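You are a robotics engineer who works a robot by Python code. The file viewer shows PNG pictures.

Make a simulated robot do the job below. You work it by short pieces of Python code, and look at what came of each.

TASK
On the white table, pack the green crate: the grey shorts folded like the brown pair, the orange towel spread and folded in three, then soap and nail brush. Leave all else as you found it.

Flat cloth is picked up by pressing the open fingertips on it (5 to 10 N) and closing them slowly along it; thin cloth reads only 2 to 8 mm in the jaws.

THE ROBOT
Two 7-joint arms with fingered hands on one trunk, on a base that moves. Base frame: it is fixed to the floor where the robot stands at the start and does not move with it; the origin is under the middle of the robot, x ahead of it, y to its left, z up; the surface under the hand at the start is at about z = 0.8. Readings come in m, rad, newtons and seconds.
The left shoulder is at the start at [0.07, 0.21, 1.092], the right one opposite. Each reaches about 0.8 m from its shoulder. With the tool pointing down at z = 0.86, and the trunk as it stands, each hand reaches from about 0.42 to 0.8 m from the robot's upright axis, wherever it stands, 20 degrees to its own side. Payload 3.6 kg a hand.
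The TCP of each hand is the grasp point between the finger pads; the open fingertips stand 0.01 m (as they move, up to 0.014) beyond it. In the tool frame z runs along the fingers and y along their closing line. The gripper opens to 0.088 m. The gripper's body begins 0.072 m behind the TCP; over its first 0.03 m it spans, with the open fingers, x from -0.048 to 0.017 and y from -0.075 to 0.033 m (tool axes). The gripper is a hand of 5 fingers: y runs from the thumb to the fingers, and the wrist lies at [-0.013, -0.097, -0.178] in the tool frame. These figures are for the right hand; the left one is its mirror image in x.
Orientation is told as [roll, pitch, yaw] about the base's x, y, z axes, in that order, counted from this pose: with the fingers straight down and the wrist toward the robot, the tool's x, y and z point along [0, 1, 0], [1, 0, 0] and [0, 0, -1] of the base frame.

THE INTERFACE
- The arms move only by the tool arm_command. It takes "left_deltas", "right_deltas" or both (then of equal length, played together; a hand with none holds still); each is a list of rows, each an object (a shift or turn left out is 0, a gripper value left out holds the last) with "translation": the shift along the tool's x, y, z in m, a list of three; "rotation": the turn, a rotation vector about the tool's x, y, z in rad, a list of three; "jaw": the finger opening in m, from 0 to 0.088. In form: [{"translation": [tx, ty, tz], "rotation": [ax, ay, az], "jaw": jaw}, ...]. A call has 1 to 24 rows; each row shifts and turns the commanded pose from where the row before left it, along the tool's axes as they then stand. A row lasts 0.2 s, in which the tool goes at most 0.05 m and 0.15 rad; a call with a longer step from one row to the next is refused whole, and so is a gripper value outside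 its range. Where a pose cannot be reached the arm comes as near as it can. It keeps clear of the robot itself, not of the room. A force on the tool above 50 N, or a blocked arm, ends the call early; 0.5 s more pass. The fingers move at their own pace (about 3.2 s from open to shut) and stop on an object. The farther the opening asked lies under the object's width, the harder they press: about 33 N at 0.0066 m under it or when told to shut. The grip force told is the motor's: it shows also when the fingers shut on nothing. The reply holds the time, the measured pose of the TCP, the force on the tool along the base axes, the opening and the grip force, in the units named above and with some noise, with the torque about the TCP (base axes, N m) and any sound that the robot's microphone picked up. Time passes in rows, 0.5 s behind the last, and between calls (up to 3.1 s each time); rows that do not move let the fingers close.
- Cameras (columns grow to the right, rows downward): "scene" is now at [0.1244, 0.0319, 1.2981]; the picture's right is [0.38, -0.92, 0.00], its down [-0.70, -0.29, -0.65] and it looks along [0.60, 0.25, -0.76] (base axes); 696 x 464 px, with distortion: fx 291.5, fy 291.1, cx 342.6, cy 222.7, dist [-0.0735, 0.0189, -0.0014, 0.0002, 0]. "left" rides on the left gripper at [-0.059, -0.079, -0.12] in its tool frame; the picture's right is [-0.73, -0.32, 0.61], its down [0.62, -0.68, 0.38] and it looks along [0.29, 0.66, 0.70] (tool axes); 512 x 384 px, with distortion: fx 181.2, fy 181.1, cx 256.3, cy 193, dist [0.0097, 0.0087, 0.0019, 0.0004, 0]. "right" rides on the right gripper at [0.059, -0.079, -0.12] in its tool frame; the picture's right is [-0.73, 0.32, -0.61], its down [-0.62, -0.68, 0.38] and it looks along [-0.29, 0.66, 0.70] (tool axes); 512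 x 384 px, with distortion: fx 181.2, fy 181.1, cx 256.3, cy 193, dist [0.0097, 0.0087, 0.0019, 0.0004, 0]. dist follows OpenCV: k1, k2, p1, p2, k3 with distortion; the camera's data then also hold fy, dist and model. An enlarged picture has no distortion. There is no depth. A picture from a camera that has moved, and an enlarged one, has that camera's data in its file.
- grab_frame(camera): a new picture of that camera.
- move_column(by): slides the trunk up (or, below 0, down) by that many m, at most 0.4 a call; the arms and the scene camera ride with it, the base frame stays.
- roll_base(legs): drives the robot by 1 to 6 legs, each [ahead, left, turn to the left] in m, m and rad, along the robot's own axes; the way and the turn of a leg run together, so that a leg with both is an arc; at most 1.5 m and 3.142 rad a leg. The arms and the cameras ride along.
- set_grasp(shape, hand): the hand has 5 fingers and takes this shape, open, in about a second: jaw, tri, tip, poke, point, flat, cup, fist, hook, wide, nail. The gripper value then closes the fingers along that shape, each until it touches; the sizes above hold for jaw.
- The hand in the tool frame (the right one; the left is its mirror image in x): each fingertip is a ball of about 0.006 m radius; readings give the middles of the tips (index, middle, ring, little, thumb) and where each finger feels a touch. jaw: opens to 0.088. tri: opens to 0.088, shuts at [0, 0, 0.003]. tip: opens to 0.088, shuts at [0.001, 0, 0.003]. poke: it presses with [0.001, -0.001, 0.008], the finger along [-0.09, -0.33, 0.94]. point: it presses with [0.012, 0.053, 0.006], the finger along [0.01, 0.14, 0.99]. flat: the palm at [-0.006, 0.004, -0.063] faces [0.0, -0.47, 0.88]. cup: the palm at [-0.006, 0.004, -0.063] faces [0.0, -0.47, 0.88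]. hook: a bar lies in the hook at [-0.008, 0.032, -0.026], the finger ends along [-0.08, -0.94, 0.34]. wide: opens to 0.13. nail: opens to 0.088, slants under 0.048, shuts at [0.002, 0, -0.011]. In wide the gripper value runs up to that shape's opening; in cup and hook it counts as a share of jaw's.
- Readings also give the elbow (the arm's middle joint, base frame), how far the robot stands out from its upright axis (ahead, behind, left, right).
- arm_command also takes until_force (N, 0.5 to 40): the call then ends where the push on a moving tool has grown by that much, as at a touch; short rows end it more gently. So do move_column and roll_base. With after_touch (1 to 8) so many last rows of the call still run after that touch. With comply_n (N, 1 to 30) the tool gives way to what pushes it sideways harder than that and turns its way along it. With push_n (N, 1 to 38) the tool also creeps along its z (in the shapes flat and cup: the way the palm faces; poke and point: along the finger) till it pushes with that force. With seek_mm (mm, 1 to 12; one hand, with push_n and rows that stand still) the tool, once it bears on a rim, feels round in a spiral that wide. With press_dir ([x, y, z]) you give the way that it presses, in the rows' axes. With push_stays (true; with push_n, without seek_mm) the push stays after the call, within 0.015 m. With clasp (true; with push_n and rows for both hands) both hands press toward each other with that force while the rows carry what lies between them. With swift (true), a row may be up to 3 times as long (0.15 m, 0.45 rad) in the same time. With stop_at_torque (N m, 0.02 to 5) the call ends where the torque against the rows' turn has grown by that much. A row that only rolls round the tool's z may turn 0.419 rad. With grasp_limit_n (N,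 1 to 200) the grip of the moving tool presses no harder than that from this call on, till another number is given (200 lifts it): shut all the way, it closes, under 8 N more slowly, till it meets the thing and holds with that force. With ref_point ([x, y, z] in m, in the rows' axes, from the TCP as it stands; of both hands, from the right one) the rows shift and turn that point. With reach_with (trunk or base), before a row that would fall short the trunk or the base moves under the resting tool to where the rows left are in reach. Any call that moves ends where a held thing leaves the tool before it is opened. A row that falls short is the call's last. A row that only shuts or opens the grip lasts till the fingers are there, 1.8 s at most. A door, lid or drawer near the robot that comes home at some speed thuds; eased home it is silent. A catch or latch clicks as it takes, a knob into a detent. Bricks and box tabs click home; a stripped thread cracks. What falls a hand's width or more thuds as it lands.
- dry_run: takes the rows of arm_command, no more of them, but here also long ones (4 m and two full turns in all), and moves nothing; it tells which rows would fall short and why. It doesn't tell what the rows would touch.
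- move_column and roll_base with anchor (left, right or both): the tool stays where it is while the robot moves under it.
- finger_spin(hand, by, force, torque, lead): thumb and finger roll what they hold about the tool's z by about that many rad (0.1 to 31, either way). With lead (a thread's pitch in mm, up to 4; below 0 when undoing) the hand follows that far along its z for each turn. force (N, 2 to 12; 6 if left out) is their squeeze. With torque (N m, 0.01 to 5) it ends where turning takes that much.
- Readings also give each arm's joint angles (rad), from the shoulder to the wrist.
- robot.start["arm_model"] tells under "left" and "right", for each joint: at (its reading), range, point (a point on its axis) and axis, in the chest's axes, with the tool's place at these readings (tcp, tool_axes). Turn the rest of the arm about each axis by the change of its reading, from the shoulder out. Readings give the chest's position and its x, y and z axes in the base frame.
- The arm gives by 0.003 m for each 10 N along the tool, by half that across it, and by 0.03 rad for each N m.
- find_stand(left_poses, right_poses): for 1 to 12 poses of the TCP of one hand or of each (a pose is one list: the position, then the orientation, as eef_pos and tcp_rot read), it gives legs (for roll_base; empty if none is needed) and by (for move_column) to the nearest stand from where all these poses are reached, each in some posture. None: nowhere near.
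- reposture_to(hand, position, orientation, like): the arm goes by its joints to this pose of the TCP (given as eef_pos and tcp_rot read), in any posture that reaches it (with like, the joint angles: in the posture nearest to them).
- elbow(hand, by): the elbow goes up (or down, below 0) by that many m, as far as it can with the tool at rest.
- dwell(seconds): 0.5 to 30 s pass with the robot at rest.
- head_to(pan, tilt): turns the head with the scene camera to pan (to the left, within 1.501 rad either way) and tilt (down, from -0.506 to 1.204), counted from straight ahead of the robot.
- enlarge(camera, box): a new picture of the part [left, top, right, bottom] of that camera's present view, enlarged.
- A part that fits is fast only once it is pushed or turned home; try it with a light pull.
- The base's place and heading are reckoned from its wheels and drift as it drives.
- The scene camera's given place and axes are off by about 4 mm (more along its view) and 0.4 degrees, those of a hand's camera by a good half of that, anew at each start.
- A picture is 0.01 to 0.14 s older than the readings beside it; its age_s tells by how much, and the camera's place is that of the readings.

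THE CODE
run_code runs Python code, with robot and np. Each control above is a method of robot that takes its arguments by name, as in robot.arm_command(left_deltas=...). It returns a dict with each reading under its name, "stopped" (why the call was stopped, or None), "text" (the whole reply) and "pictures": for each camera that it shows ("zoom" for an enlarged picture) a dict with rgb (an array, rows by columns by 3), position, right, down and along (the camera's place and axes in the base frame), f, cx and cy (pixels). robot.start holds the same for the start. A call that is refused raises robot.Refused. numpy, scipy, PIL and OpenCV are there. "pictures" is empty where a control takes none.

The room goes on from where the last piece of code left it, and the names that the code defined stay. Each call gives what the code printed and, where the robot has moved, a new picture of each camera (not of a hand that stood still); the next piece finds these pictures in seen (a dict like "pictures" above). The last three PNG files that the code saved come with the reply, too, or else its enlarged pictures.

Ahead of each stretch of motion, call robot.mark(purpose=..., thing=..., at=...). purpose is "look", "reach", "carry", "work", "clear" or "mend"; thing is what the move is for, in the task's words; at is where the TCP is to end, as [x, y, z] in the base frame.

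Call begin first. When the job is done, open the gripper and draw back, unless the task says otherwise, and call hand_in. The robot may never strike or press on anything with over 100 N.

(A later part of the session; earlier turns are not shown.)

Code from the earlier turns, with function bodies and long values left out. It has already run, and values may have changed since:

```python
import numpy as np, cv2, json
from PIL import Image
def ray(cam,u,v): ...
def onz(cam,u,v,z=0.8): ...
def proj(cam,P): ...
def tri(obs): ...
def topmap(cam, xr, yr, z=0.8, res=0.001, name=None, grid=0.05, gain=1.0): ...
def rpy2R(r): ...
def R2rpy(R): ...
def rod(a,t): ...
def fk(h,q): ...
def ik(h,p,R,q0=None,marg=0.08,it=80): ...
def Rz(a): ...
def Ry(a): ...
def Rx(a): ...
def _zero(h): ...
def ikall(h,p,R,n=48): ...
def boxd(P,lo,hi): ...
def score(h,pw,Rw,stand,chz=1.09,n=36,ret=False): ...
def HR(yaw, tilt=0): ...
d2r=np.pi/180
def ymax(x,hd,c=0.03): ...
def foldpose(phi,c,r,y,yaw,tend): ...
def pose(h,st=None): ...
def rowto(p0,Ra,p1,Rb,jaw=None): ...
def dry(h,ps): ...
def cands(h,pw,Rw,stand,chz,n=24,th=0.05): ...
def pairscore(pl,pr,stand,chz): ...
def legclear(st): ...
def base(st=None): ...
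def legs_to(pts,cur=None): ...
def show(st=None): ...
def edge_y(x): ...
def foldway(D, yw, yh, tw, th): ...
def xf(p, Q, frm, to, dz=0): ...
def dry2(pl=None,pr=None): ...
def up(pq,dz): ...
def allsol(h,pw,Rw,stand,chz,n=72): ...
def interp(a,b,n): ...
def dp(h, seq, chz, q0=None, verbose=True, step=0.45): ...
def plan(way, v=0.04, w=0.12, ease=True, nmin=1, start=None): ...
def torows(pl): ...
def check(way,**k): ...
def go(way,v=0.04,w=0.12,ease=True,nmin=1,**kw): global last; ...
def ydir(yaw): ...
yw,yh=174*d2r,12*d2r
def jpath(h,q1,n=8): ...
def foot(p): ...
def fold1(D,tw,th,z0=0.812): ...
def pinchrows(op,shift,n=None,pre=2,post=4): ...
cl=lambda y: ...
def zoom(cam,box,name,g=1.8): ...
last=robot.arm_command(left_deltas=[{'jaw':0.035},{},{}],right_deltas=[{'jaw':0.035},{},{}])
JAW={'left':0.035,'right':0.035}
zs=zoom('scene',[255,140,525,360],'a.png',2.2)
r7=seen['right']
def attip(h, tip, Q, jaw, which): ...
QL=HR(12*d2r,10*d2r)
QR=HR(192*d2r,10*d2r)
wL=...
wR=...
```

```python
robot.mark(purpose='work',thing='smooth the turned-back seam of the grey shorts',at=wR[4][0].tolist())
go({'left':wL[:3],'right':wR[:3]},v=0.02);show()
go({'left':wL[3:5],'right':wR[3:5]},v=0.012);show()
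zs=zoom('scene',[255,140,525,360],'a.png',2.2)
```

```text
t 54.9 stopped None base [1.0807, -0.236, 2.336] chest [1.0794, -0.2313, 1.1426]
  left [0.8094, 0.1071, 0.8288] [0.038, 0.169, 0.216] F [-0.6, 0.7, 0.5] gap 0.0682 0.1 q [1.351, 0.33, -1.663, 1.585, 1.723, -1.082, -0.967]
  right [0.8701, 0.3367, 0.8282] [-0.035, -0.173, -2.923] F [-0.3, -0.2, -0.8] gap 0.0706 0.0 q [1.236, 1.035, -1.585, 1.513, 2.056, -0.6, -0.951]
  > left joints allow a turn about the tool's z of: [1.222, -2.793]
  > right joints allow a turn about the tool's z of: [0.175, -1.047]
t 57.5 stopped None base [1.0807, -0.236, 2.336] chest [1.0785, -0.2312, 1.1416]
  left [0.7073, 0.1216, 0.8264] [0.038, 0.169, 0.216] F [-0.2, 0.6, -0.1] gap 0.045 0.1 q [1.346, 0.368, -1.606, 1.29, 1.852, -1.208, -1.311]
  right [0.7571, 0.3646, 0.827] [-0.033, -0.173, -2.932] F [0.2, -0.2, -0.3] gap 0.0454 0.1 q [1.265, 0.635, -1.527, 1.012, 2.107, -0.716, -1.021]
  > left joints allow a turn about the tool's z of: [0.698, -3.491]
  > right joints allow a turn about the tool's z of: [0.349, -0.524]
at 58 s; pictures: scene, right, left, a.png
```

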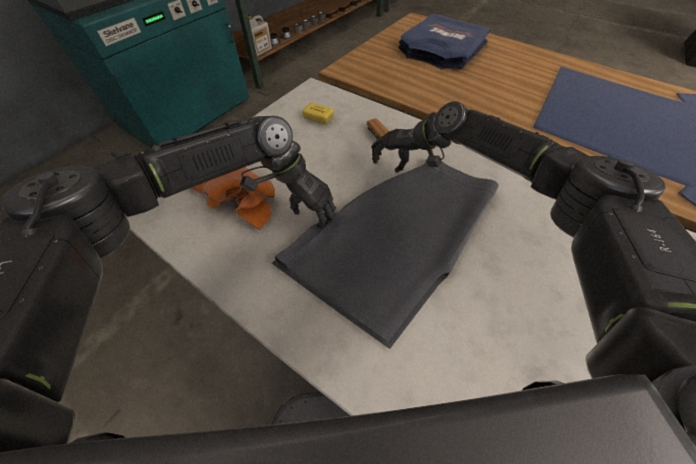

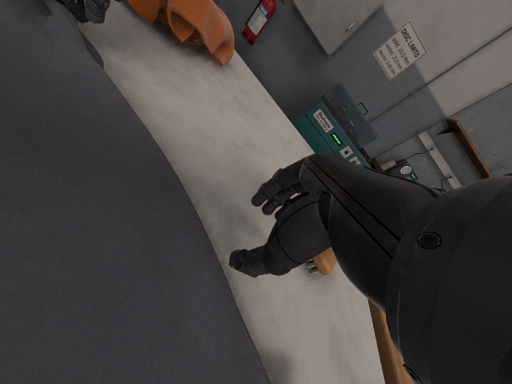

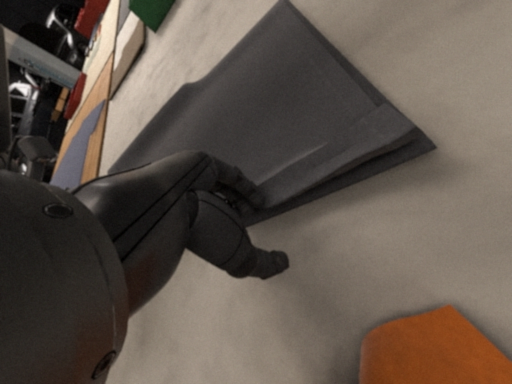

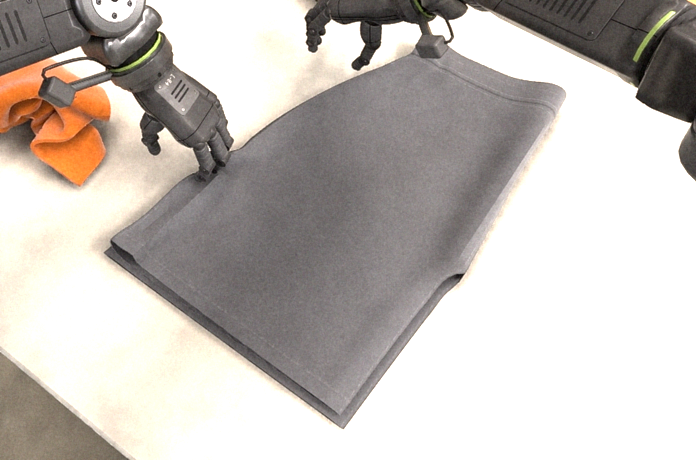

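```python
topmap(zs,(0.62,1.1),(-0.1,0.58),z=0.815,res=0.001,grid=0.05,gain=2.0,name='b.png')
def HR2(yaw,tx=0,ty=0): return Rx(tx)@Ry(ty)@rpy2R([0,0,yaw])
C=np.array([0.915,-0.185,93*d2r]);D2=0.24;C2=C-[0,D2,0]
for h,yaw,x in (('left',3,0.865),('right',183,0.965)):
    seq=[([x,0.445,0.93],HR2(yaw*d2r),C),([x,0.445,0.81],HR2(yaw*d2r),C),([x,0.34,0.99],HR2(yaw*d2r,20*d2r),C),([x,0.10,0.99],HR2(yaw*d2r,20*d2r),C2),([x,-0.01,0.84],HR2(yaw*d2r,50*d2r),C2)]
    dp(h,seq,1.141)
print(HR2(0,50*d2r)[:,2])
```

```text
left unreachable at [4] [0, 4, 11, 12, 19]
right cost 1.8 min margin 0.14
   [ 1.67  0.31 -1.99  0.81  2.56 -1.14 -1.34] 0.28 [ 0.37 -0.28  0.02]
   [ 1.39  0.19 -1.89  0.54  2.48 -1.11 -1.51] 0.29 [ 0.37 -0.24 -0.06]
   [ 1.78  0.79 -1.76  1.85  1.78 -0.79 -0.68] 0.63 [ 0.3  -0.41  0.04]
   [ 1.68  0.79 -1.64  1.85  1.71 -0.86 -0.66] 0.56 [ 0.3  -0.41  0.02]
   [ 0.93  0.95 -1.61  2.37  0.02 -0.81  0.  ] 0.14 [ 0.23 -0.44 -0.12]
[ 0.          0.76604444 -0.64278761]
at 58 s; pictures: b.png
```

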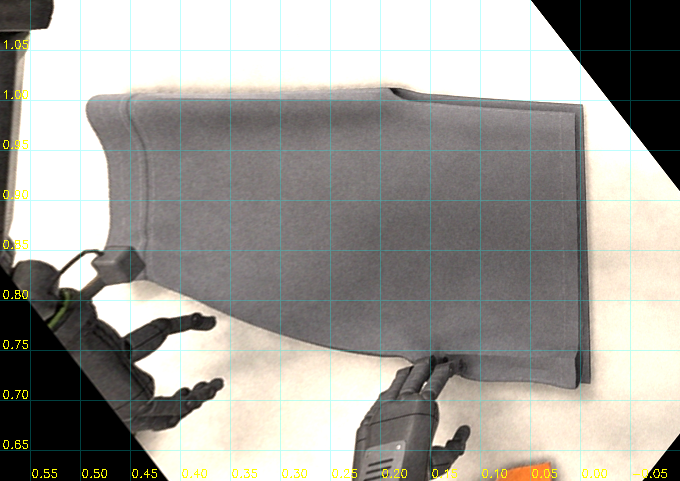

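```python
C=np.array([0.92,-0.155,91.5*d2r]);D2=0.27;C2=C-[-0.007,D2,0]
QL2=HR2(8*d2r,0,-6*d2r);QR2=HR2(178*d2r,0,6*d2r)
for h,yaw,x,ty in (('left',8,0.845,-6),('right',178,0.985,6)):
    seq=[([x,0.445,0.93],HR2(yaw*d2r,0,ty*d2r),C),([x,0.445,0.81],HR2(yaw*d2r,0,ty*d2r),C),([x,0.36,0.98],HR2(yaw*d2r,20*d2r),C),([x,0.09,0.98],HR2(yaw*d2r,20*d2r),C2),([x,0.01,0.84],HR2(yaw*d2r,45*d2r),C2)]
    dp(h,seq,1.141)
b_=base()
pL=xf([0.835,0.44,0.94],QL2,C,b_);pR=xf([0.995,0.44,0.94],QR2,C,b_);print(pL[0],pR[0])
wL2=[attip('left',[0.712,0.128,0.83],QL,0.045,'f'),(np.array([0.68,0.125,0.90]),QL,0.05),(*pL,0.05)]
wR2=[(pose('right')[0]+[0,0,0.015],QR,0.045),(np.array([0.75,0.34,0.90]),HR(200*d2r,5*d2r),0.05),(*pR,0.05)]
ok=check({'left':wL2,'right':wR2},v=0.035)
if ok:
    robot.mark(purpose='reach',thing='grey shorts, waistband',at=[0.985,0.445,0.815])
    go({'left':wL2,'right':wR2},v=0.035)
    last=robot.roll_base(legs=legs_to([C]));show()
```

```text
left cost 0.8 min margin 0.23
   [ 1.62  0.47 -1.83  1.12  2.39 -0.95 -1.11] 0.46 [0.36 0.32 0.01]
   [ 1.34  0.39 -1.73  0.93  2.31 -0.89 -1.28] 0.52 [ 0.35  0.3  -0.07]
   [ 1.64  0.8  -1.64  1.92  1.56 -0.78 -0.44] 0.6 [0.3  0.41 0.01]
   [ 1.54  0.82 -1.52  1.92  1.54 -0.85 -0.47] 0.57 [ 0.3   0.41 -0.  ]
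   [ 0.83  0.97 -1.43  2.28  0.16 -0.66  0.  ] 0.23 [ 0.22  0.44 -0.13]
right cost 0.9 min margin 0.22
   [ 1.63  0.5  -1.85  1.12  2.44 -0.99 -1.2 ] 0.42 [ 0.35 -0.33  0.01]
   [ 1.35  0.42 -1.75  0.93  2.35 -0.93 -1.37] 0.48 [ 0.35 -0.31 -0.07]
   [ 1.66  0.83 -1.65  1.92  1.63 -0.8  -0.54] 0.6 [ 0.3  -0.42  0.02]
   [ 1.65  0.81 -1.64  1.91  1.61 -0.81 -0.52] 0.6 [ 0.3  -0.41  0.02]
   [ 0.98  0.94 -1.59  2.3   0.16 -0.73  0.04] 0.22 [ 0.24 -0.44 -0.11]
[0.61710209 0.1465271  0.94      ] [0.73536233 0.25429776 0.94      ]
10 rows: every row is in reach
t 63.5 stopped None base [0.9191, -0.1504, 1.574] chest [0.9199, -0.1479, 1.1438]
  left [0.8449, 0.4437, 0.9395] [-0.019, -0.103, 0.117] F [-0.2, -0.2, 1.0] gap 0.0484 0.1 q [1.529, 0.539, -1.618, 1.199, 2.183, -1.023, -0.997]
  right [1.0035, 0.4403, 0.9396] [0.002, -0.103, 3.089] F [-0.2, -0.2, -0.2] gap 0.0493 0.0 q [1.492, 0.569, -1.548, 1.206, 2.147, -1.084, -1.052]
at 64 s; pictures: scene, right, left
```

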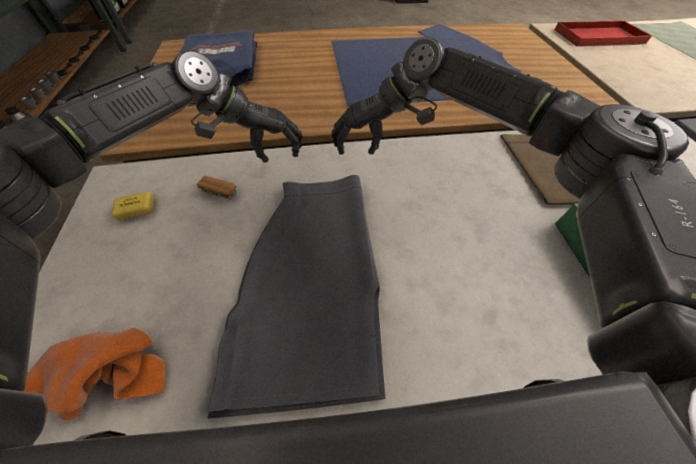

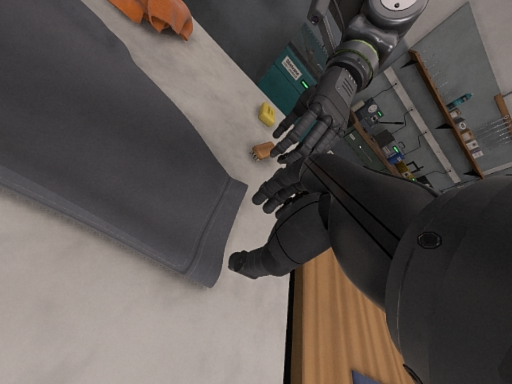

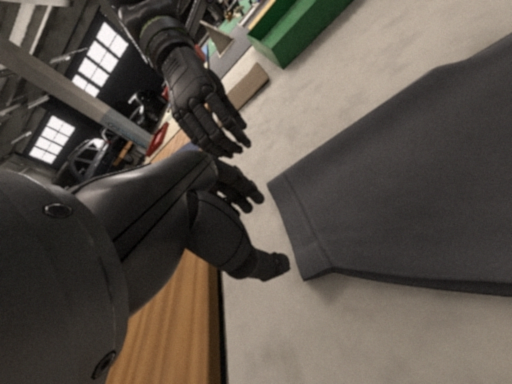

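```python
s8=seen['scene'];r8=seen['right'];l8=seen['left']
zl=zoom('left',[240,160,400,310],'a.png',2.4);zr=zoom('right',[140,160,300,310],'b.png',1.9)
zs=zoom('scene',[190,160,420,430],None)
a=topmap(zs,(0.66,1.08),(-0.06,0.54),z=0.812,res=0.001,grid=0.05,gain=2.0,name='c.png')
print('side corner',tri([(s8,283,183),(r8,247,185),(l8,303,279)]))
print('side seam/waistband',tri([(s8,284,196),(r8,231,178),(l8,333,270)]))
print('fold corner',tri([(s8,358,176),(r8,213,286),(l8,267,184)]))
```

```text
side corner (array([0.83020992, 0.47069991, 0.82489208]), [0.0022, 0.0014, 0.001])
side seam/waistband (array([0.83095401, 0.43704638, 0.81396542]), [0.0025, 0.0018, 0.003])
fold corner (array([1.01608489, 0.4800941 , 0.82135129]), [0.0038, 0.003, 0.0015])
at 64 s; pictures: a.png, b.png, c.png
```

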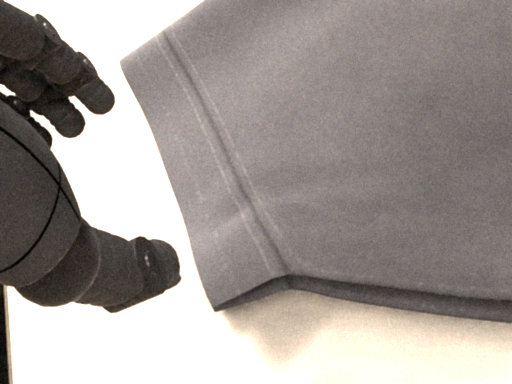

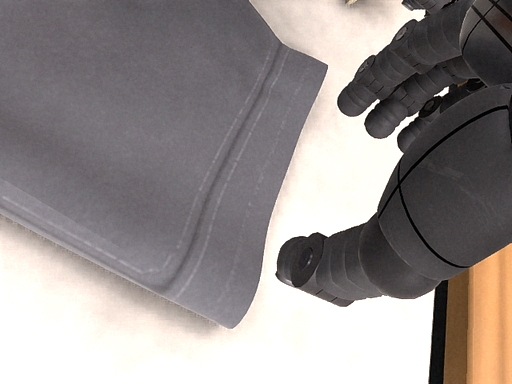

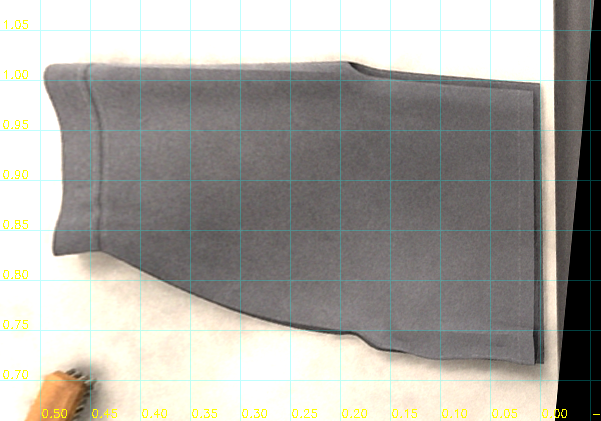

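```python
QL2=HR2(3*d2r,0,-6*d2r);QR2=HR2(180*d2r,0,6*d2r)
gL=attip('left',[0.815,0.438,0.809],QL2,0.05,'t');gR=attip('right',[1.031,0.442,0.809],QR2,0.056,'t')
wL={'left':[(gL[0]+[0,0,0.04],QL2,0.05),gL],'right':[(gR[0]+[0,0,0.04],QR2,0.056),gR]}
if check(wL,v=0.025):
    robot.mark(purpose='reach',thing='grey shorts, waistband',at=gR[0].tolist())
    go(wL,v=0.025);show()
    last=robot.arm_command(left_deltas=[{}]*9,right_deltas=[{}]*9,push_n=7);show();print(last['left_fingertips'],last['right_fingertips'])
```

```text
6 rows: every row is in reach
t 65.2 stopped None base [0.9191, -0.1503, 1.574] chest [0.9198, -0.1481, 1.1436]
  left [0.845, 0.4398, 0.8156] [-0.005, -0.108, 0.052] F [-0.1, -0.5, 1.1] gap 0.0486 0.0 q [1.29, 0.454, -1.597, 1.016, 2.176, -0.956, -1.272]
  right [0.9974, 0.4417, 0.8161] [-0.003, -0.105, -3.14] F [-0.5, 0.3, -0.2] gap 0.0576 0.1 q [1.265, 0.45, -1.538, 0.981, 2.142, -1.023, -1.323]
  > left joints allow a turn about the tool's z of: [0.349, -0.524]
  > right joints allow a turn about the tool's z of: [0.524, -0.349]
t 67.5 stopped None base [0.9191, -0.1503, 1.572] chest [0.9198, -0.1503, 1.1437]
  left [0.8458, 0.4388, 0.8137] [-0.004, -0.106, 0.052] F [0.9, -0.1, 6.5] gap 0.049 0.1 q [1.285, 0.447, -1.597, 1.004, 2.173, -0.956, -1.276]
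  right [0.9968, 0.4416, 0.8119] [-0.005, -0.1, -3.142] F [0.2, 0.2, 8.4] gap 0.0549 0.0 q [1.257, 0.435, -1.534, 0.956, 2.135, -1.025, -1.332]
  > left_mean force: [0.45, 0.24, 5.29]
  > left_touch: [-, -, -, -, [-0.0034, -0.0351, 0.0094]]
  > right_mean force: [-0.14, 0.16, 5.72]
  > right_touch: [-, -, -, -, [0.0035, -0.0394, 0.0094]]
  > left joints allow a turn about the tool's z of: [0.349, -0.524]
  > right joints allow a turn about the tool's z of: [0.524, -0.349]
[[-0.0049, 0.0309, 0.0032], [0.0085, 0.0312, 0.0032], [0.0231, 0.031, -0.0002], [0.0363, 0.0331, -0.0097], [0.0001, -0.0312, 0.0019]] [[0.0055, 0.0341, 0.0031], [-0.0082, 0.0334, 0.0041], [-0.0231, 0.0339, 0.0002], [-0.0359, 0.0357, -0.0108], [-0.0003, -0.035, 0.0014]]
at 68 s; pictures: scene, right, left
```

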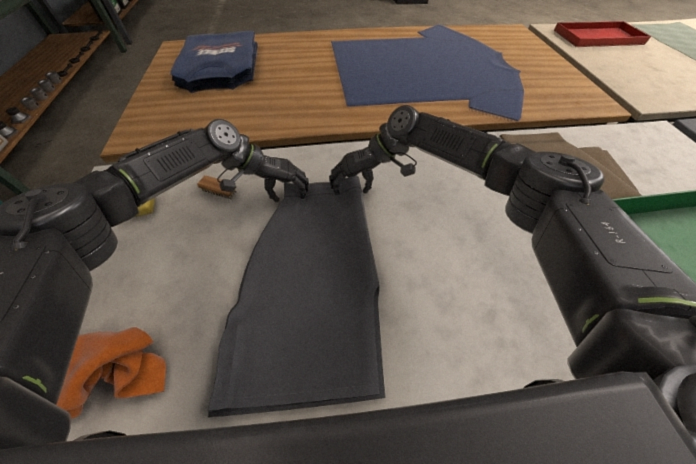

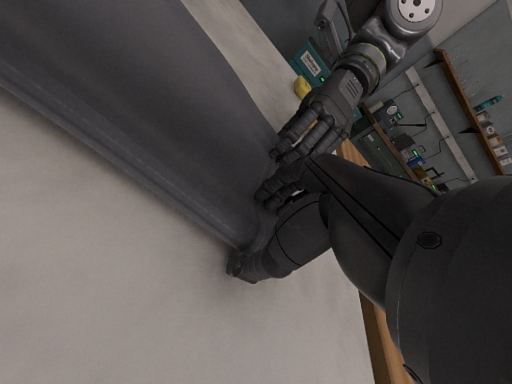

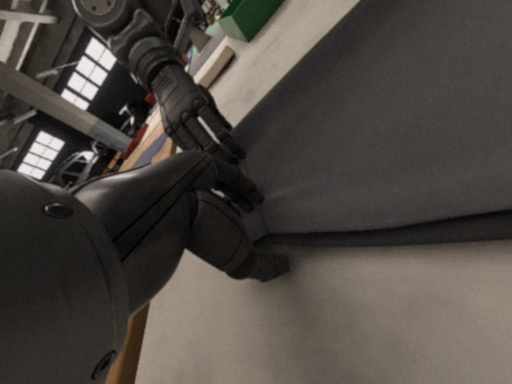

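```python
def pinch(spec,n=11,push=7,pre=1,post=4,**kw):
    # spec: {hand:(shift along closing line (+ toward fingers), extra tilt about tool x, dz)}
    global last
    rows={}
    for h,(sh,dt,dz) in spec.items():
        p,R=pose(h);y=R[:,1]*[1,1,0];y/=np.linalg.norm(y);j0=JAW[h];L=[]
        P=[(p+y*sh*i/n+[0,0,dz*i/n],R@Rx(dt*i/n)) for i in range(n+1)]
        L=[rowto(*P[i],*P[i+1],max(0,j0*(1-(i+1)/n))) for i in range(n)]
        rows[h+'_deltas']=[{}]*pre+L+[{}]*post;JAW[h]=0.0
    last=robot.arm_command(**rows,push_n=push,**kw);show()
    for h in spec:print(h,last[h+'_fingertips'])
robot.mark(purpose='work',thing='pinch the waistband of the grey shorts',at=[0.975,0.442,0.811])
pinch({'left':(0.02,-0.1,-0.0012),'right':(0.022,-0.1,-0.0012)})
zl=zoom('left',[170,130,350,310],'a.png',2.6);zr=zoom('right',[160,130,340,310],'b.png',2.0)
```

```text
t 71.4 stopped None base [0.9191, -0.1503, 1.574] chest [0.9198, -0.1504, 1.1436]
  left [0.8662, 0.4393, 0.8132] [-0.005, -0.206, 0.049] F [-1.4, -1.4, 7.6] gap 0.0072 32.8 q [1.227, 0.419, -1.522, 0.963, 2.224, -0.953, -1.349]
  right [0.9745, 0.4417, 0.8102] [-0.005, -0.209, -3.14] F [1.4, -0.1, 7.8] gap 0.0101 32.7 q [1.199, 0.401, -1.456, 0.908, 2.187, -1.023, -1.408]
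  > left_mean force: [-1.71, -0.45, 6.69]
  > right_mean force: [1.53, -0.53, 6.44]
  > left joints allow a turn about the tool's z of: [0.349, -0.524]
  > right joints allow a turn about the tool's z of: [0.698, -0.349]
left [[-0.0041, 0.0117, 0.0025], [0.0091, 0.011, 0.0029], [0.0235, 0.0075, 0.0005], [0.0358, 0.0077, -0.01], [-0.0014, -0.002, 0.0]]
right [[0.0048, 0.013, 0.0033], [-0.0105, 0.0105, 0.0016], [-0.0239, 0.0086, -0.0003], [-0.0359, 0.0079, -0.0097], [0.0024, -0.0011, -0.0017]]
at 72 s; pictures: scene, right, left, a.png, b.png
```

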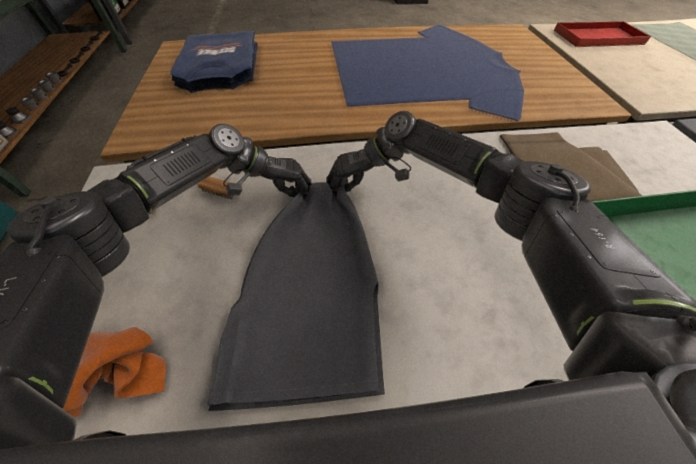

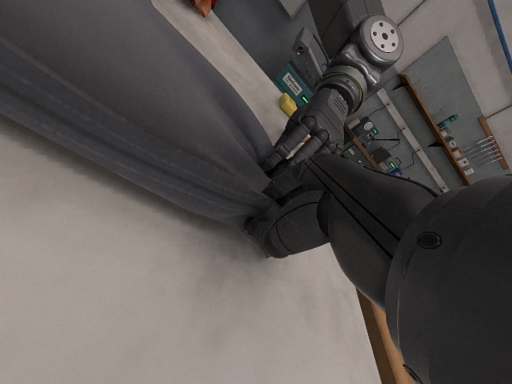

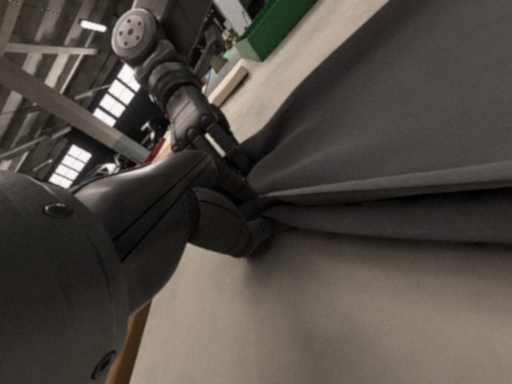

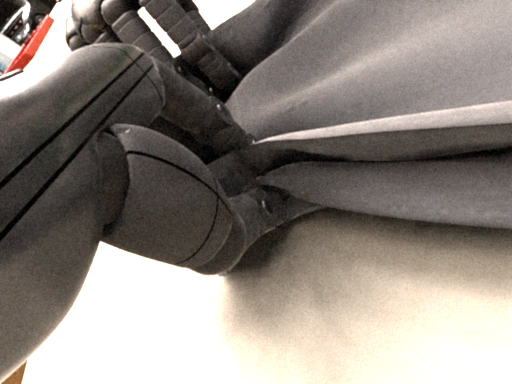

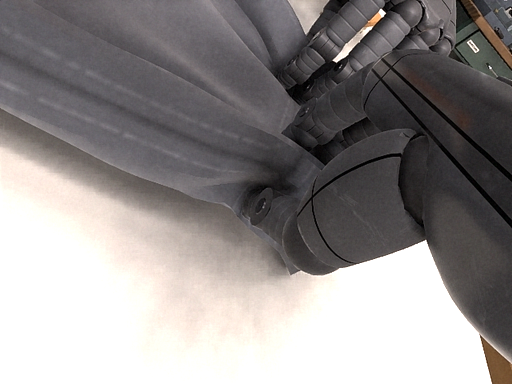

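```python
pl_,pr_=pose('left')[0],pose('right')[0]
def w2(y,z,t,ty):
    dx=(0.44-y)*0.012
    return {'left':(np.array([pl_[0]+dx,y-0.001,z]),HR2(3*d2r,t*d2r,-ty*d2r)),'right':(np.array([pr_[0]+dx,y+0.001,z]),HR2(180*d2r,t*d2r,ty*d2r))}
def ways(L): return {h:[x[h] for x in L] for h in L[0]}
robot.mark(purpose='work',thing='fold the waist of the grey shorts over the hems',at=[0.98,0.02,0.84])
go(ways([w2(0.435,0.84,2,10),w2(0.405,0.91,10,6)]),v=0.022);show()
zl=zoom('left',[170,130,390,340],'a.png',2.6);zr=zoom('right',[120,130,340,340],'b.png',2.0)
```

```text
t 73.5 stopped None base [0.9191, -0.1503, 1.574] chest [0.9197, -0.1487, 1.1427]
  left [0.8667, 0.4048, 0.9063] [0.169, -0.112, 0.035] F [-0.4, 0.8, 0.7] gap 0.0067 33.0 q [1.48, 0.651, -1.655, 1.539, 1.957, -0.759, -0.916]
  right [0.9738, 0.4061, 0.9061] [-0.171, -0.098, -3.122] F [-0.1, 0.6, -1.9] gap 0.0077 33.7 q [1.438, 0.649, -1.587, 1.511, 1.946, -0.836, -0.974]
  > left joints allow a turn about the tool's z of: [1.222, -0.349]
  > right joints allow a turn about the tool's z of: [0.349, -1.047]
at 74 s; pictures: scene, right, left, a.png, b.png
```

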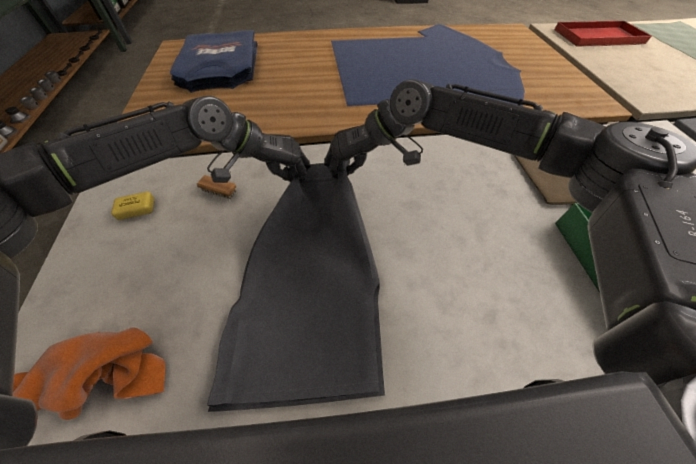

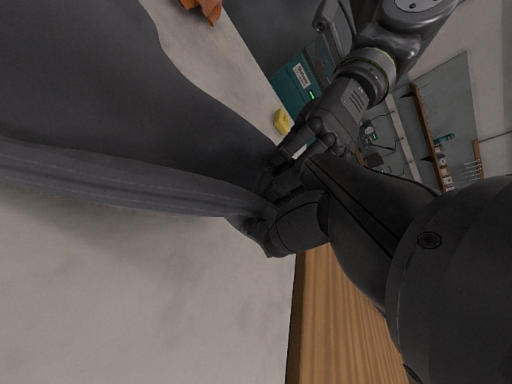

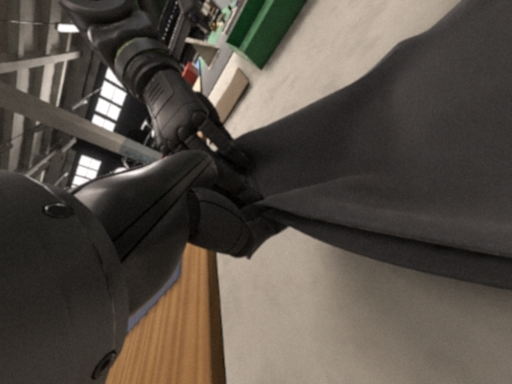

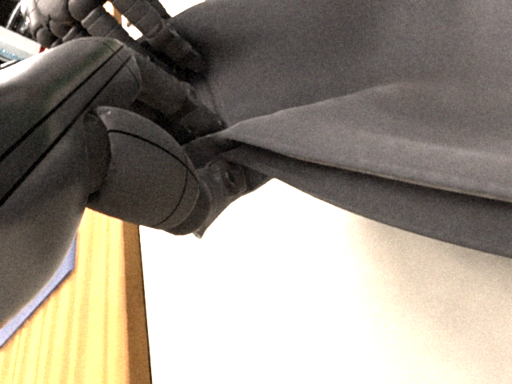

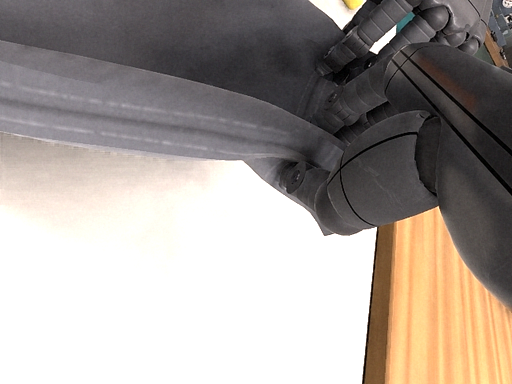

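```python
go(ways([w2(0.365,0.955,22,3)]),v=0.025)
C=base();C2=C-[-0.003,0.265,0]
last=robot.roll_base(legs=legs_to([C2]));show()
zs=zoom('scene',[190,130,450,330],'a.png',2.2)
topmap(zs,(0.66,1.08),(-0.1,0.4),z=0.806,res=0.001,grid=0.05,gain=2.0,name='b.png');
```

```text
t 77.6 stopped None base [0.9246, -0.4165, 1.571] chest [0.9231, -0.4092, 1.1435]
  left [0.8731, 0.1037, 0.955] [0.379, -0.072, 0.03] F [-0.4, 1.5, 0.9] gap 0.0067 32.6 q [1.679, 0.778, -1.784, 1.923, 1.573, -0.616, -0.511]
  right [0.9808, 0.1054, 0.955] [-0.38, -0.049, -3.126] F [0.1, 0.3, -2.2] gap 0.0077 33.1 q [1.587, 0.798, -1.662, 1.901, 1.602, -0.712, -0.627]
at 78 s; pictures: scene, right, left, a.png, b.png
```

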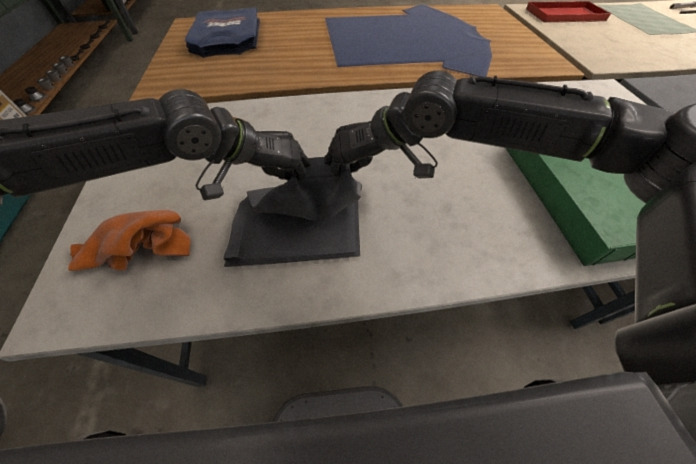

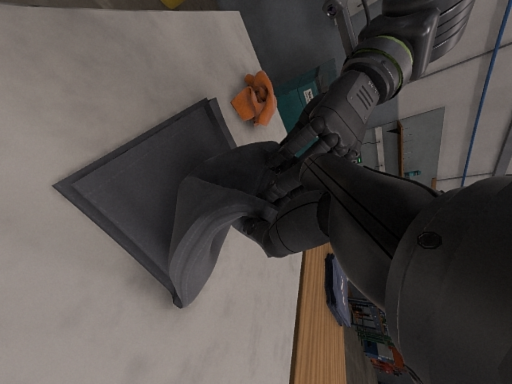

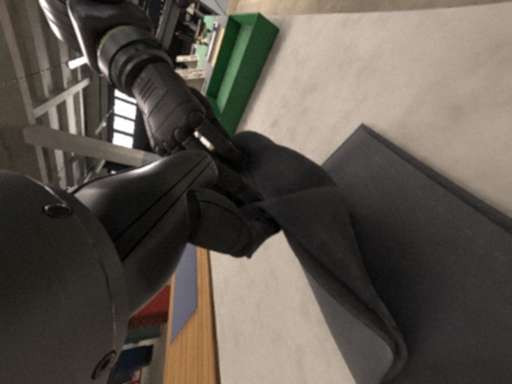

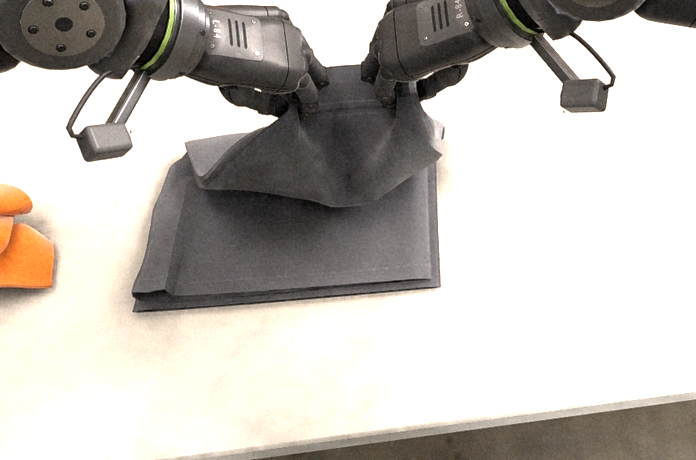

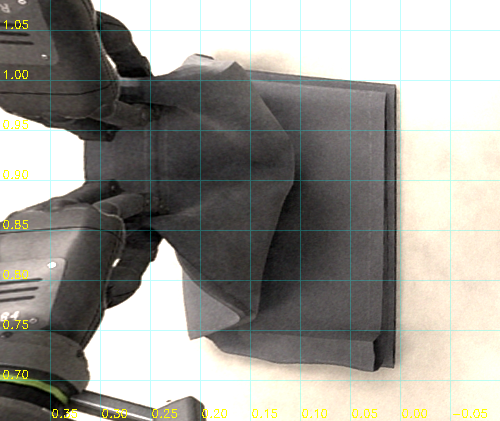

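```python
pl_[0]+=0.003;pr_[0]+=0.003
W_=ways([w2(0.078,0.915,50,0),w2(0.05,0.872,76,0)])
if check(W_,v=0.02,w=0.1):
    go(W_,v=0.02,w=0.1);show()
    zs=zoom('scene',[190,150,450,350],'a.png',2.2)
    topmap(zs,(0.66,1.08),(-0.1,0.4),z=0.815,res=0.001,grid=0.05,gain=2.0,name='b.png');
```

```text
11 rows: every row is in reach
t 80.4 stopped None base [0.9246, -0.4165, 1.571] chest [0.923, -0.411, 1.1435]
  left [0.8741, 0.0479, 0.8724] [1.325, -0.049, 0.012] F [-2.7, 3.3, 2.4] gap 0.0056 32.9 q [0.841, 0.866, -1.634, 2.227, -0.707, -0.78, 0.272]
  right [0.9818, 0.0501, 0.8723] [-1.325, 0.0, -3.138] F [2.2, 4.0, -6.3] gap 0.0074 32.6 q [0.763, 0.901, -1.525, 2.236, -0.632, -0.71, 0.143]
  > left joints allow a turn about the tool's z of: [2.443, -2.793]
  > right joints allow a turn about the tool's z of: [2.967, -2.443]
at 80 s; pictures: scene, right, left, a.png, b.png
```

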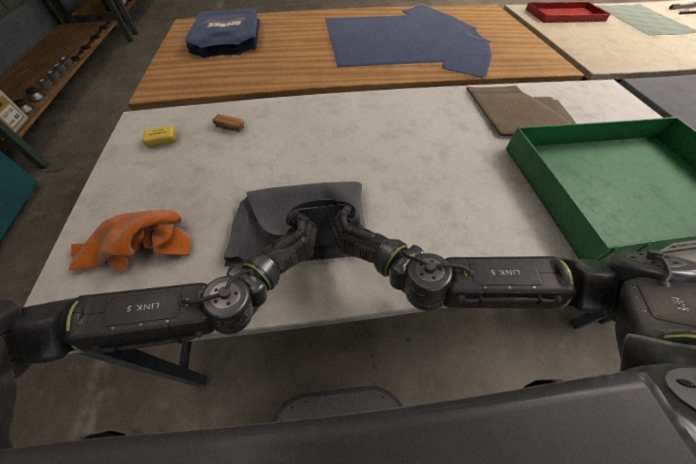

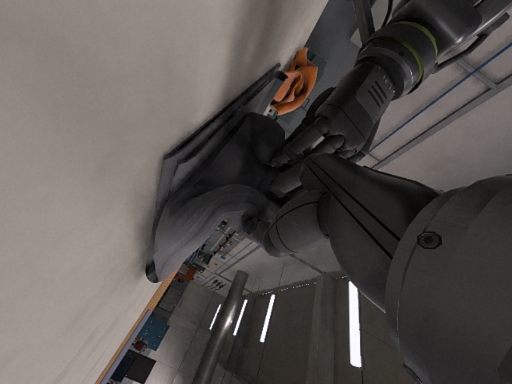

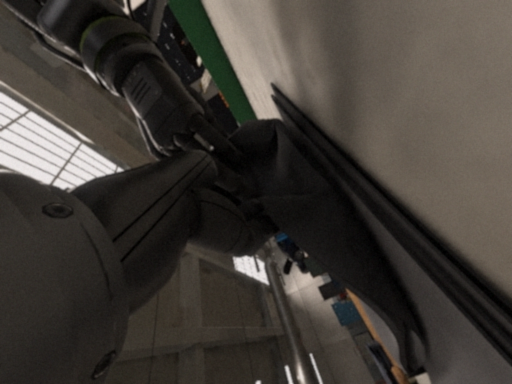

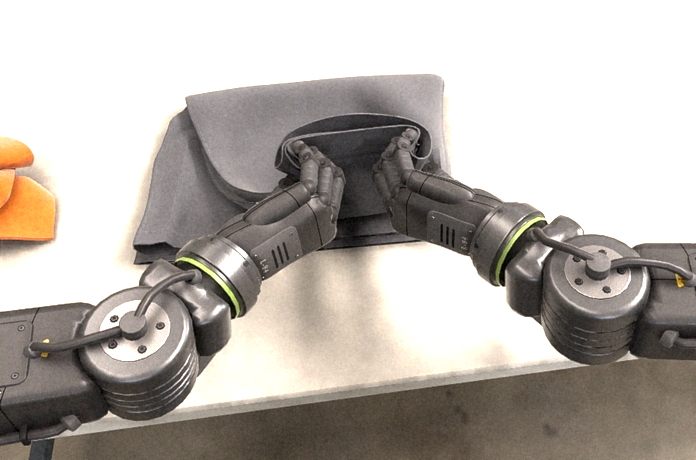

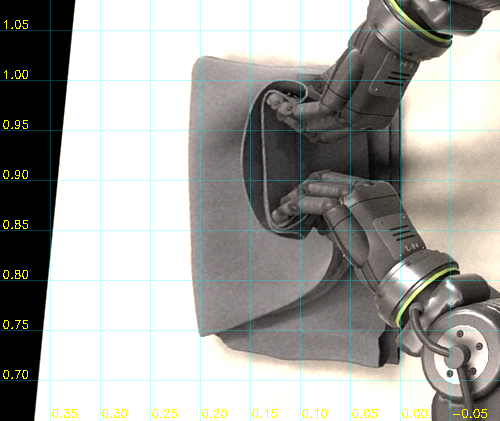

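```python
r9=seen['right'];l9=seen['left'];print(r9['position'],l9['position'])
def onplane(cam,u,v,k,val):
    o,w=ray(cam,u,v);return o+w*(val-o[k])/w[k]
def sidemap(cam,x,yr,zr,res=0.0005,name=None,gain=2.0):
    ys=np.arange(yr[0],yr[1],res);zs_=np.arange(zr[1],zr[0],-res);Z,Y=np.meshgrid(zs_,ys,indexing='ij')
    uv=proj(cam,np.stack([np.full(Y.size,x),Y.ravel(),Z.ravel()],-1)).astype(np.float32)
    im=cv2.remap(np.ascontiguousarray(cam['rgb']),uv[:,0].reshape(Y.shape),uv[:,1].reshape(Y.shape),cv2.INTER_CUBIC)
    im=np.clip(im*float(gain),0,255).astype(np.uint8)
    for y in np.arange(np.ceil(yr[0]/0.05)*0.05,yr[1],0.05):
        c=int((y-yr[0])/res);cv2.line(im,(c,0),(c,im.shape[0]),(0,200,200),1);cv2.putText(im,'%.2f'%y,(c+2,12),0,0.4,(255,0,0),1)
    for z_ in np.arange(np.ceil(zr[0]/0.05)*0.05,zr[1],0.05):
        r_=int((zr[1]-z_)/res);cv2.line(im,(0,r_),(im.shape[1],r_),(0,200,200),1);cv2.putText(im,'%.2f'%z_,(2,r_-2),0,0.4,(255,0,0),1)
    if name:Image.fromarray(im).save(name)
    return im
zr=zoom('right',[120,110,320,310],'b.png',2.0)
sidemap(zr,1.005,(-0.05,0.28),(0.78,0.94),name='a.png')
print(tri([(zs,443,80),(r9,147,272)]),tri([(zs,186,100),(l9,418,378)]))
```

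```text
[ 1.0613 -0.0809  0.8453] [ 0.7972 -0.0848  0.8412]
(array([1.02336144, 0.20523408, 0.80440617]), [0.0028, 0.0028]) (array([0.74653796, 0.19203136, 0.81820333]), [0.0002, 0.0002])
at 80 s; pictures: b.png, a.png
```

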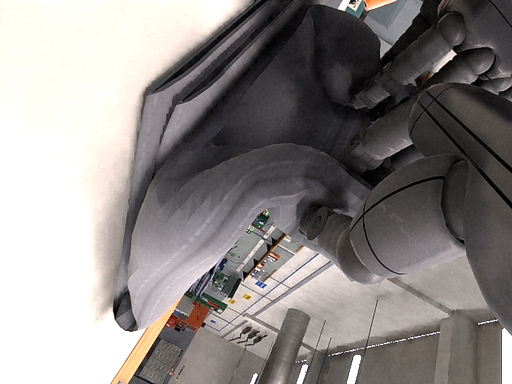

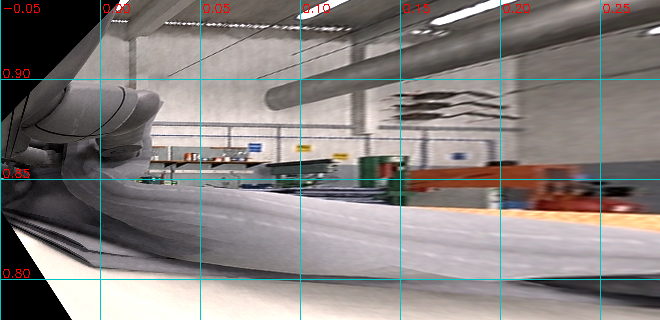

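```python
def w3(y,z,t,ap,jaw):
    d=w2(y,z,t,0);return {'left':(d['left'][0]-[ap,0,0],d['left'][1],jaw),'right':(d['right'][0]+[ap,0,0],d['right'][1],jaw)}
Wa=ways([w3(0.024,0.877,84,0,0.0)])
Wb=ways([w3(0.012,0.877,84,0.008,0.035),w3(0.0,0.88,82,0.04,0.045),w3(-0.005,0.89,76,0.085,0.05),w3(0.02,0.95,50,0.10,0.06)])
if check({h:Wa[h]+Wb[h] for h in Wa},v=0.015,w=0.08):
    go(Wa,v=0.012,w=0.07)
    robot.mark(purpose='clear',thing='grey shorts',at=Wb['right'][-1][0].tolist())
    go({h:Wb[h][:1] for h in Wb},nmin=4,ease=False)
    go({h:Wb[h][1:] for h in Wb},v=0.018,w=0.1);show()
    zs=zoom('scene',[190,150,450,350],'a.png',2.2)
```

```text
15 rows: left hand would fall short: row 12, 13 (row 12: joint 4 at its end (1 is at the shoulder); short by 0.007 m and 0.035 rad; another posture of the arm reaches the last pose; with reach_with the robot looks for a place from which the rows are in reach)
at 80 s; pictures: scene
```

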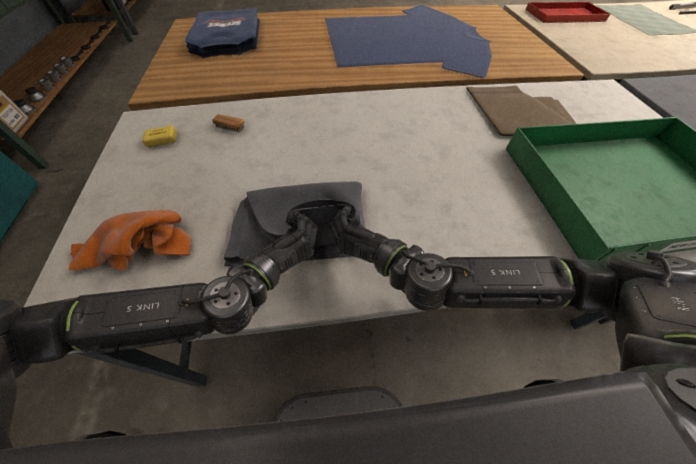

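```python
Wb=ways([w3(0.012,0.877,84,0.008,0.035),w3(0.0,0.88,82,0.04,0.045),w3(0.0,0.887,76,0.085,0.05),w3(0.07,0.95,42,0.11,0.06)])
if check({h:Wa[h]+Wb[h] for h in Wa},v=0.015,w=0.08):
    go(Wa,v=0.012,w=0.07)
    robot.mark(purpose='clear',thing='grey shorts',at=Wb['right'][-1][0].tolist())
    go({h:Wb[h][:1] for h in Wb},nmin=4,ease=False)
    go({h:Wb[h][1:] for h in Wb},v=0.018,w=0.1);show()
    zs=zoom('scene',[190,150,450,350],'a.png',2.2)
```

```text
17 rows: every row is in reach
t 86.6 stopped None base [0.9246, -0.4165, 1.571] chest [0.9231, -0.4111, 1.1432]
  left [0.7636, 0.0689, 0.9498] [0.735, -0.037, 0.03] F [-2.1, 1.9, 0.6] gap 0.0592 0.0 q [1.682, 1.227, -1.904, 2.267, 1.037, -0.45, -0.454]
  right [1.0926, 0.0719, 0.9493] [-0.729, -0.003, -3.136] F [1.7, 1.6, -4.8] gap 0.0605 0.0 q [1.58, 1.251, -1.772, 2.236, 1.216, -0.497, -0.684]
  > left joints allow a turn about the tool's z of: [3.316, -1.571]
  > right joints allow a turn about the tool's z of: [2.443, -3.142]
at 87 s; pictures: scene, right, left, a.png
```

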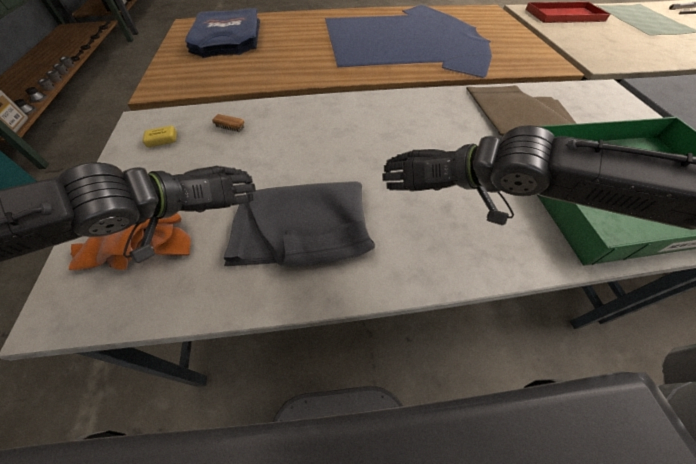

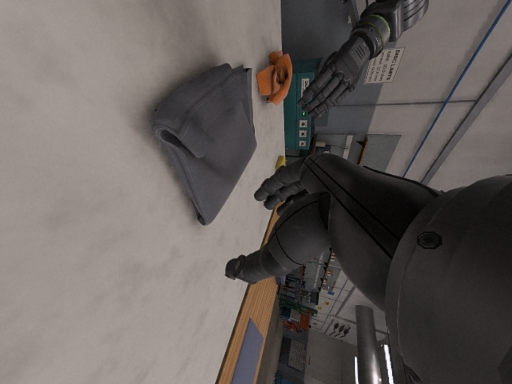

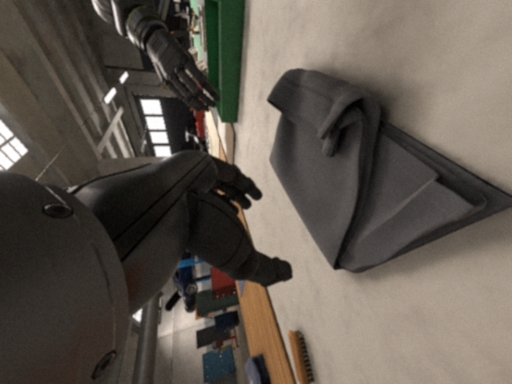

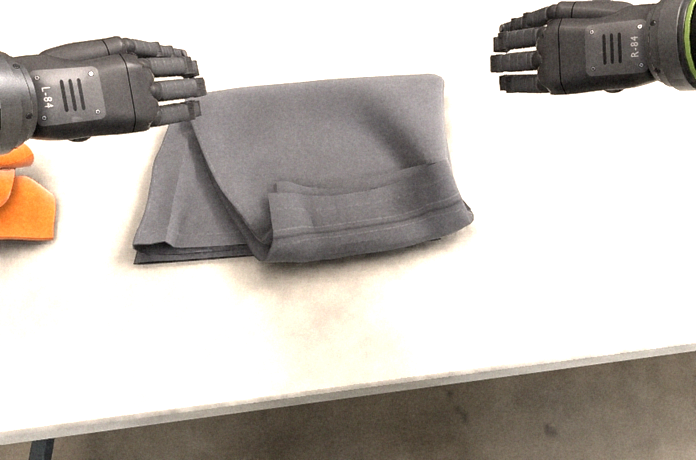

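```python
s10=zs;r10=seen['right'];l10=seen['left']
zl=zoom('left',[255,50,512,290],'b.png',2.4);zr=zoom('right',[130,50,290,235],'c.png',2.0)
topmap(zs,(0.66,1.08),(-0.1,0.3),z=0.825,res=0.001,grid=0.05,gain=2.2,name='a.png')
print('flap corner R',tri([(zs,448,161),(r10,202,157)]))
print('flap corner L',tri([(zs,268,193),(l10,322,137)]))
print('crease R',tri([(zs,473,215),(r10,154,127)]))
print('crease L',tri([(zs,265,262),(l10,380,110)]))
print('fold R',tri([(zs,443,80),(r10,205,224)]))
print('hem outer',onz(zs,134,263,0.803))
```

```text
flap corner R (array([1.00859315, 0.06205849, 0.8521931 ]), [0.0012, 0.0012])
flap corner L (array([0.843675  , 0.03321367, 0.85920038]), [0.0027, 0.0027])
crease R (array([1.02776313, 0.01596016, 0.82290475]), [0.0014, 0.0014])
crease L (array([ 0.83336056, -0.00460943,  0.80915911]), [0.0006, 0.0006])
fold R (array([1.02417293, 0.19636821, 0.81514396]), [0.0, 0.0])
hem outer [0.71200607 0.00880708 0.803     ]
at 87 s; pictures: b.png, c.png, a.png
```

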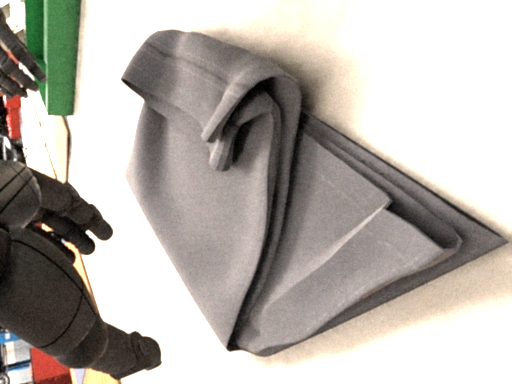

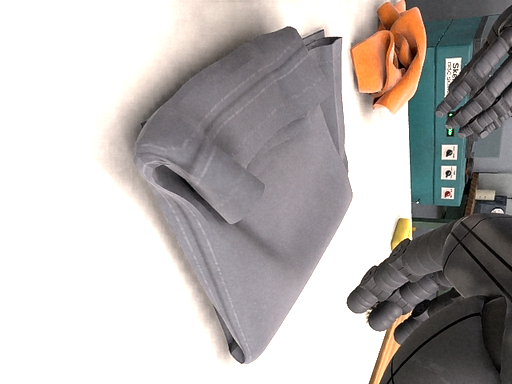

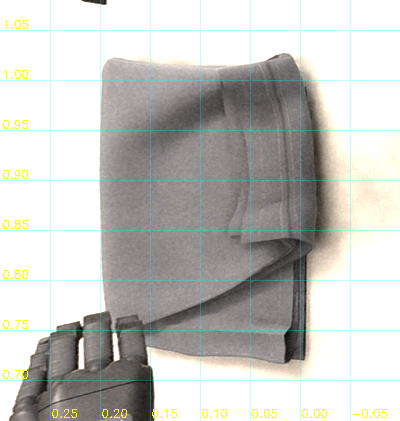

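```python
b_=base();chz=last['chest position'][2]
for h,x in (('left',0.80),('right',0.965)):
    for yaw in ((90,75,60) if h=='left' else (90,105,120)):
        print(h,yaw,[round(float(score(h,[x,0.17,z_],HR2(yaw*d2r,t*d2r),b_,chz)),2) for z_,t in ((0.81,0),(0.81,-8),(0.95,10),(1.1,20),(1.15,30))])
z=zoom('scene',[480,80,696,290],'a.png',1.6)
topmap(z,(1.4,2.05),(-0.15,0.45),z=0.875,res=0.001,grid=0.05,gain=1.6,name='b.png');
```

```text
left 90 [0.47, 0.47, 0.41, 0.39, 0.36]
left 75 [0.59, 0.61, 0.56, 0.49, 0.48]
left 60 [0.75, 0.68, 0.63, 0.55, 0.55]
right 90 [0.42, 0.44, 0.38, 0.34, 0.36]
right 105 [0.54, 0.54, 0.49, 0.44, 0.45]
right 120 [0.68, 0.69, 0.59, 0.56, 0.57]
at 87 s; pictures: a.png, b.png
```

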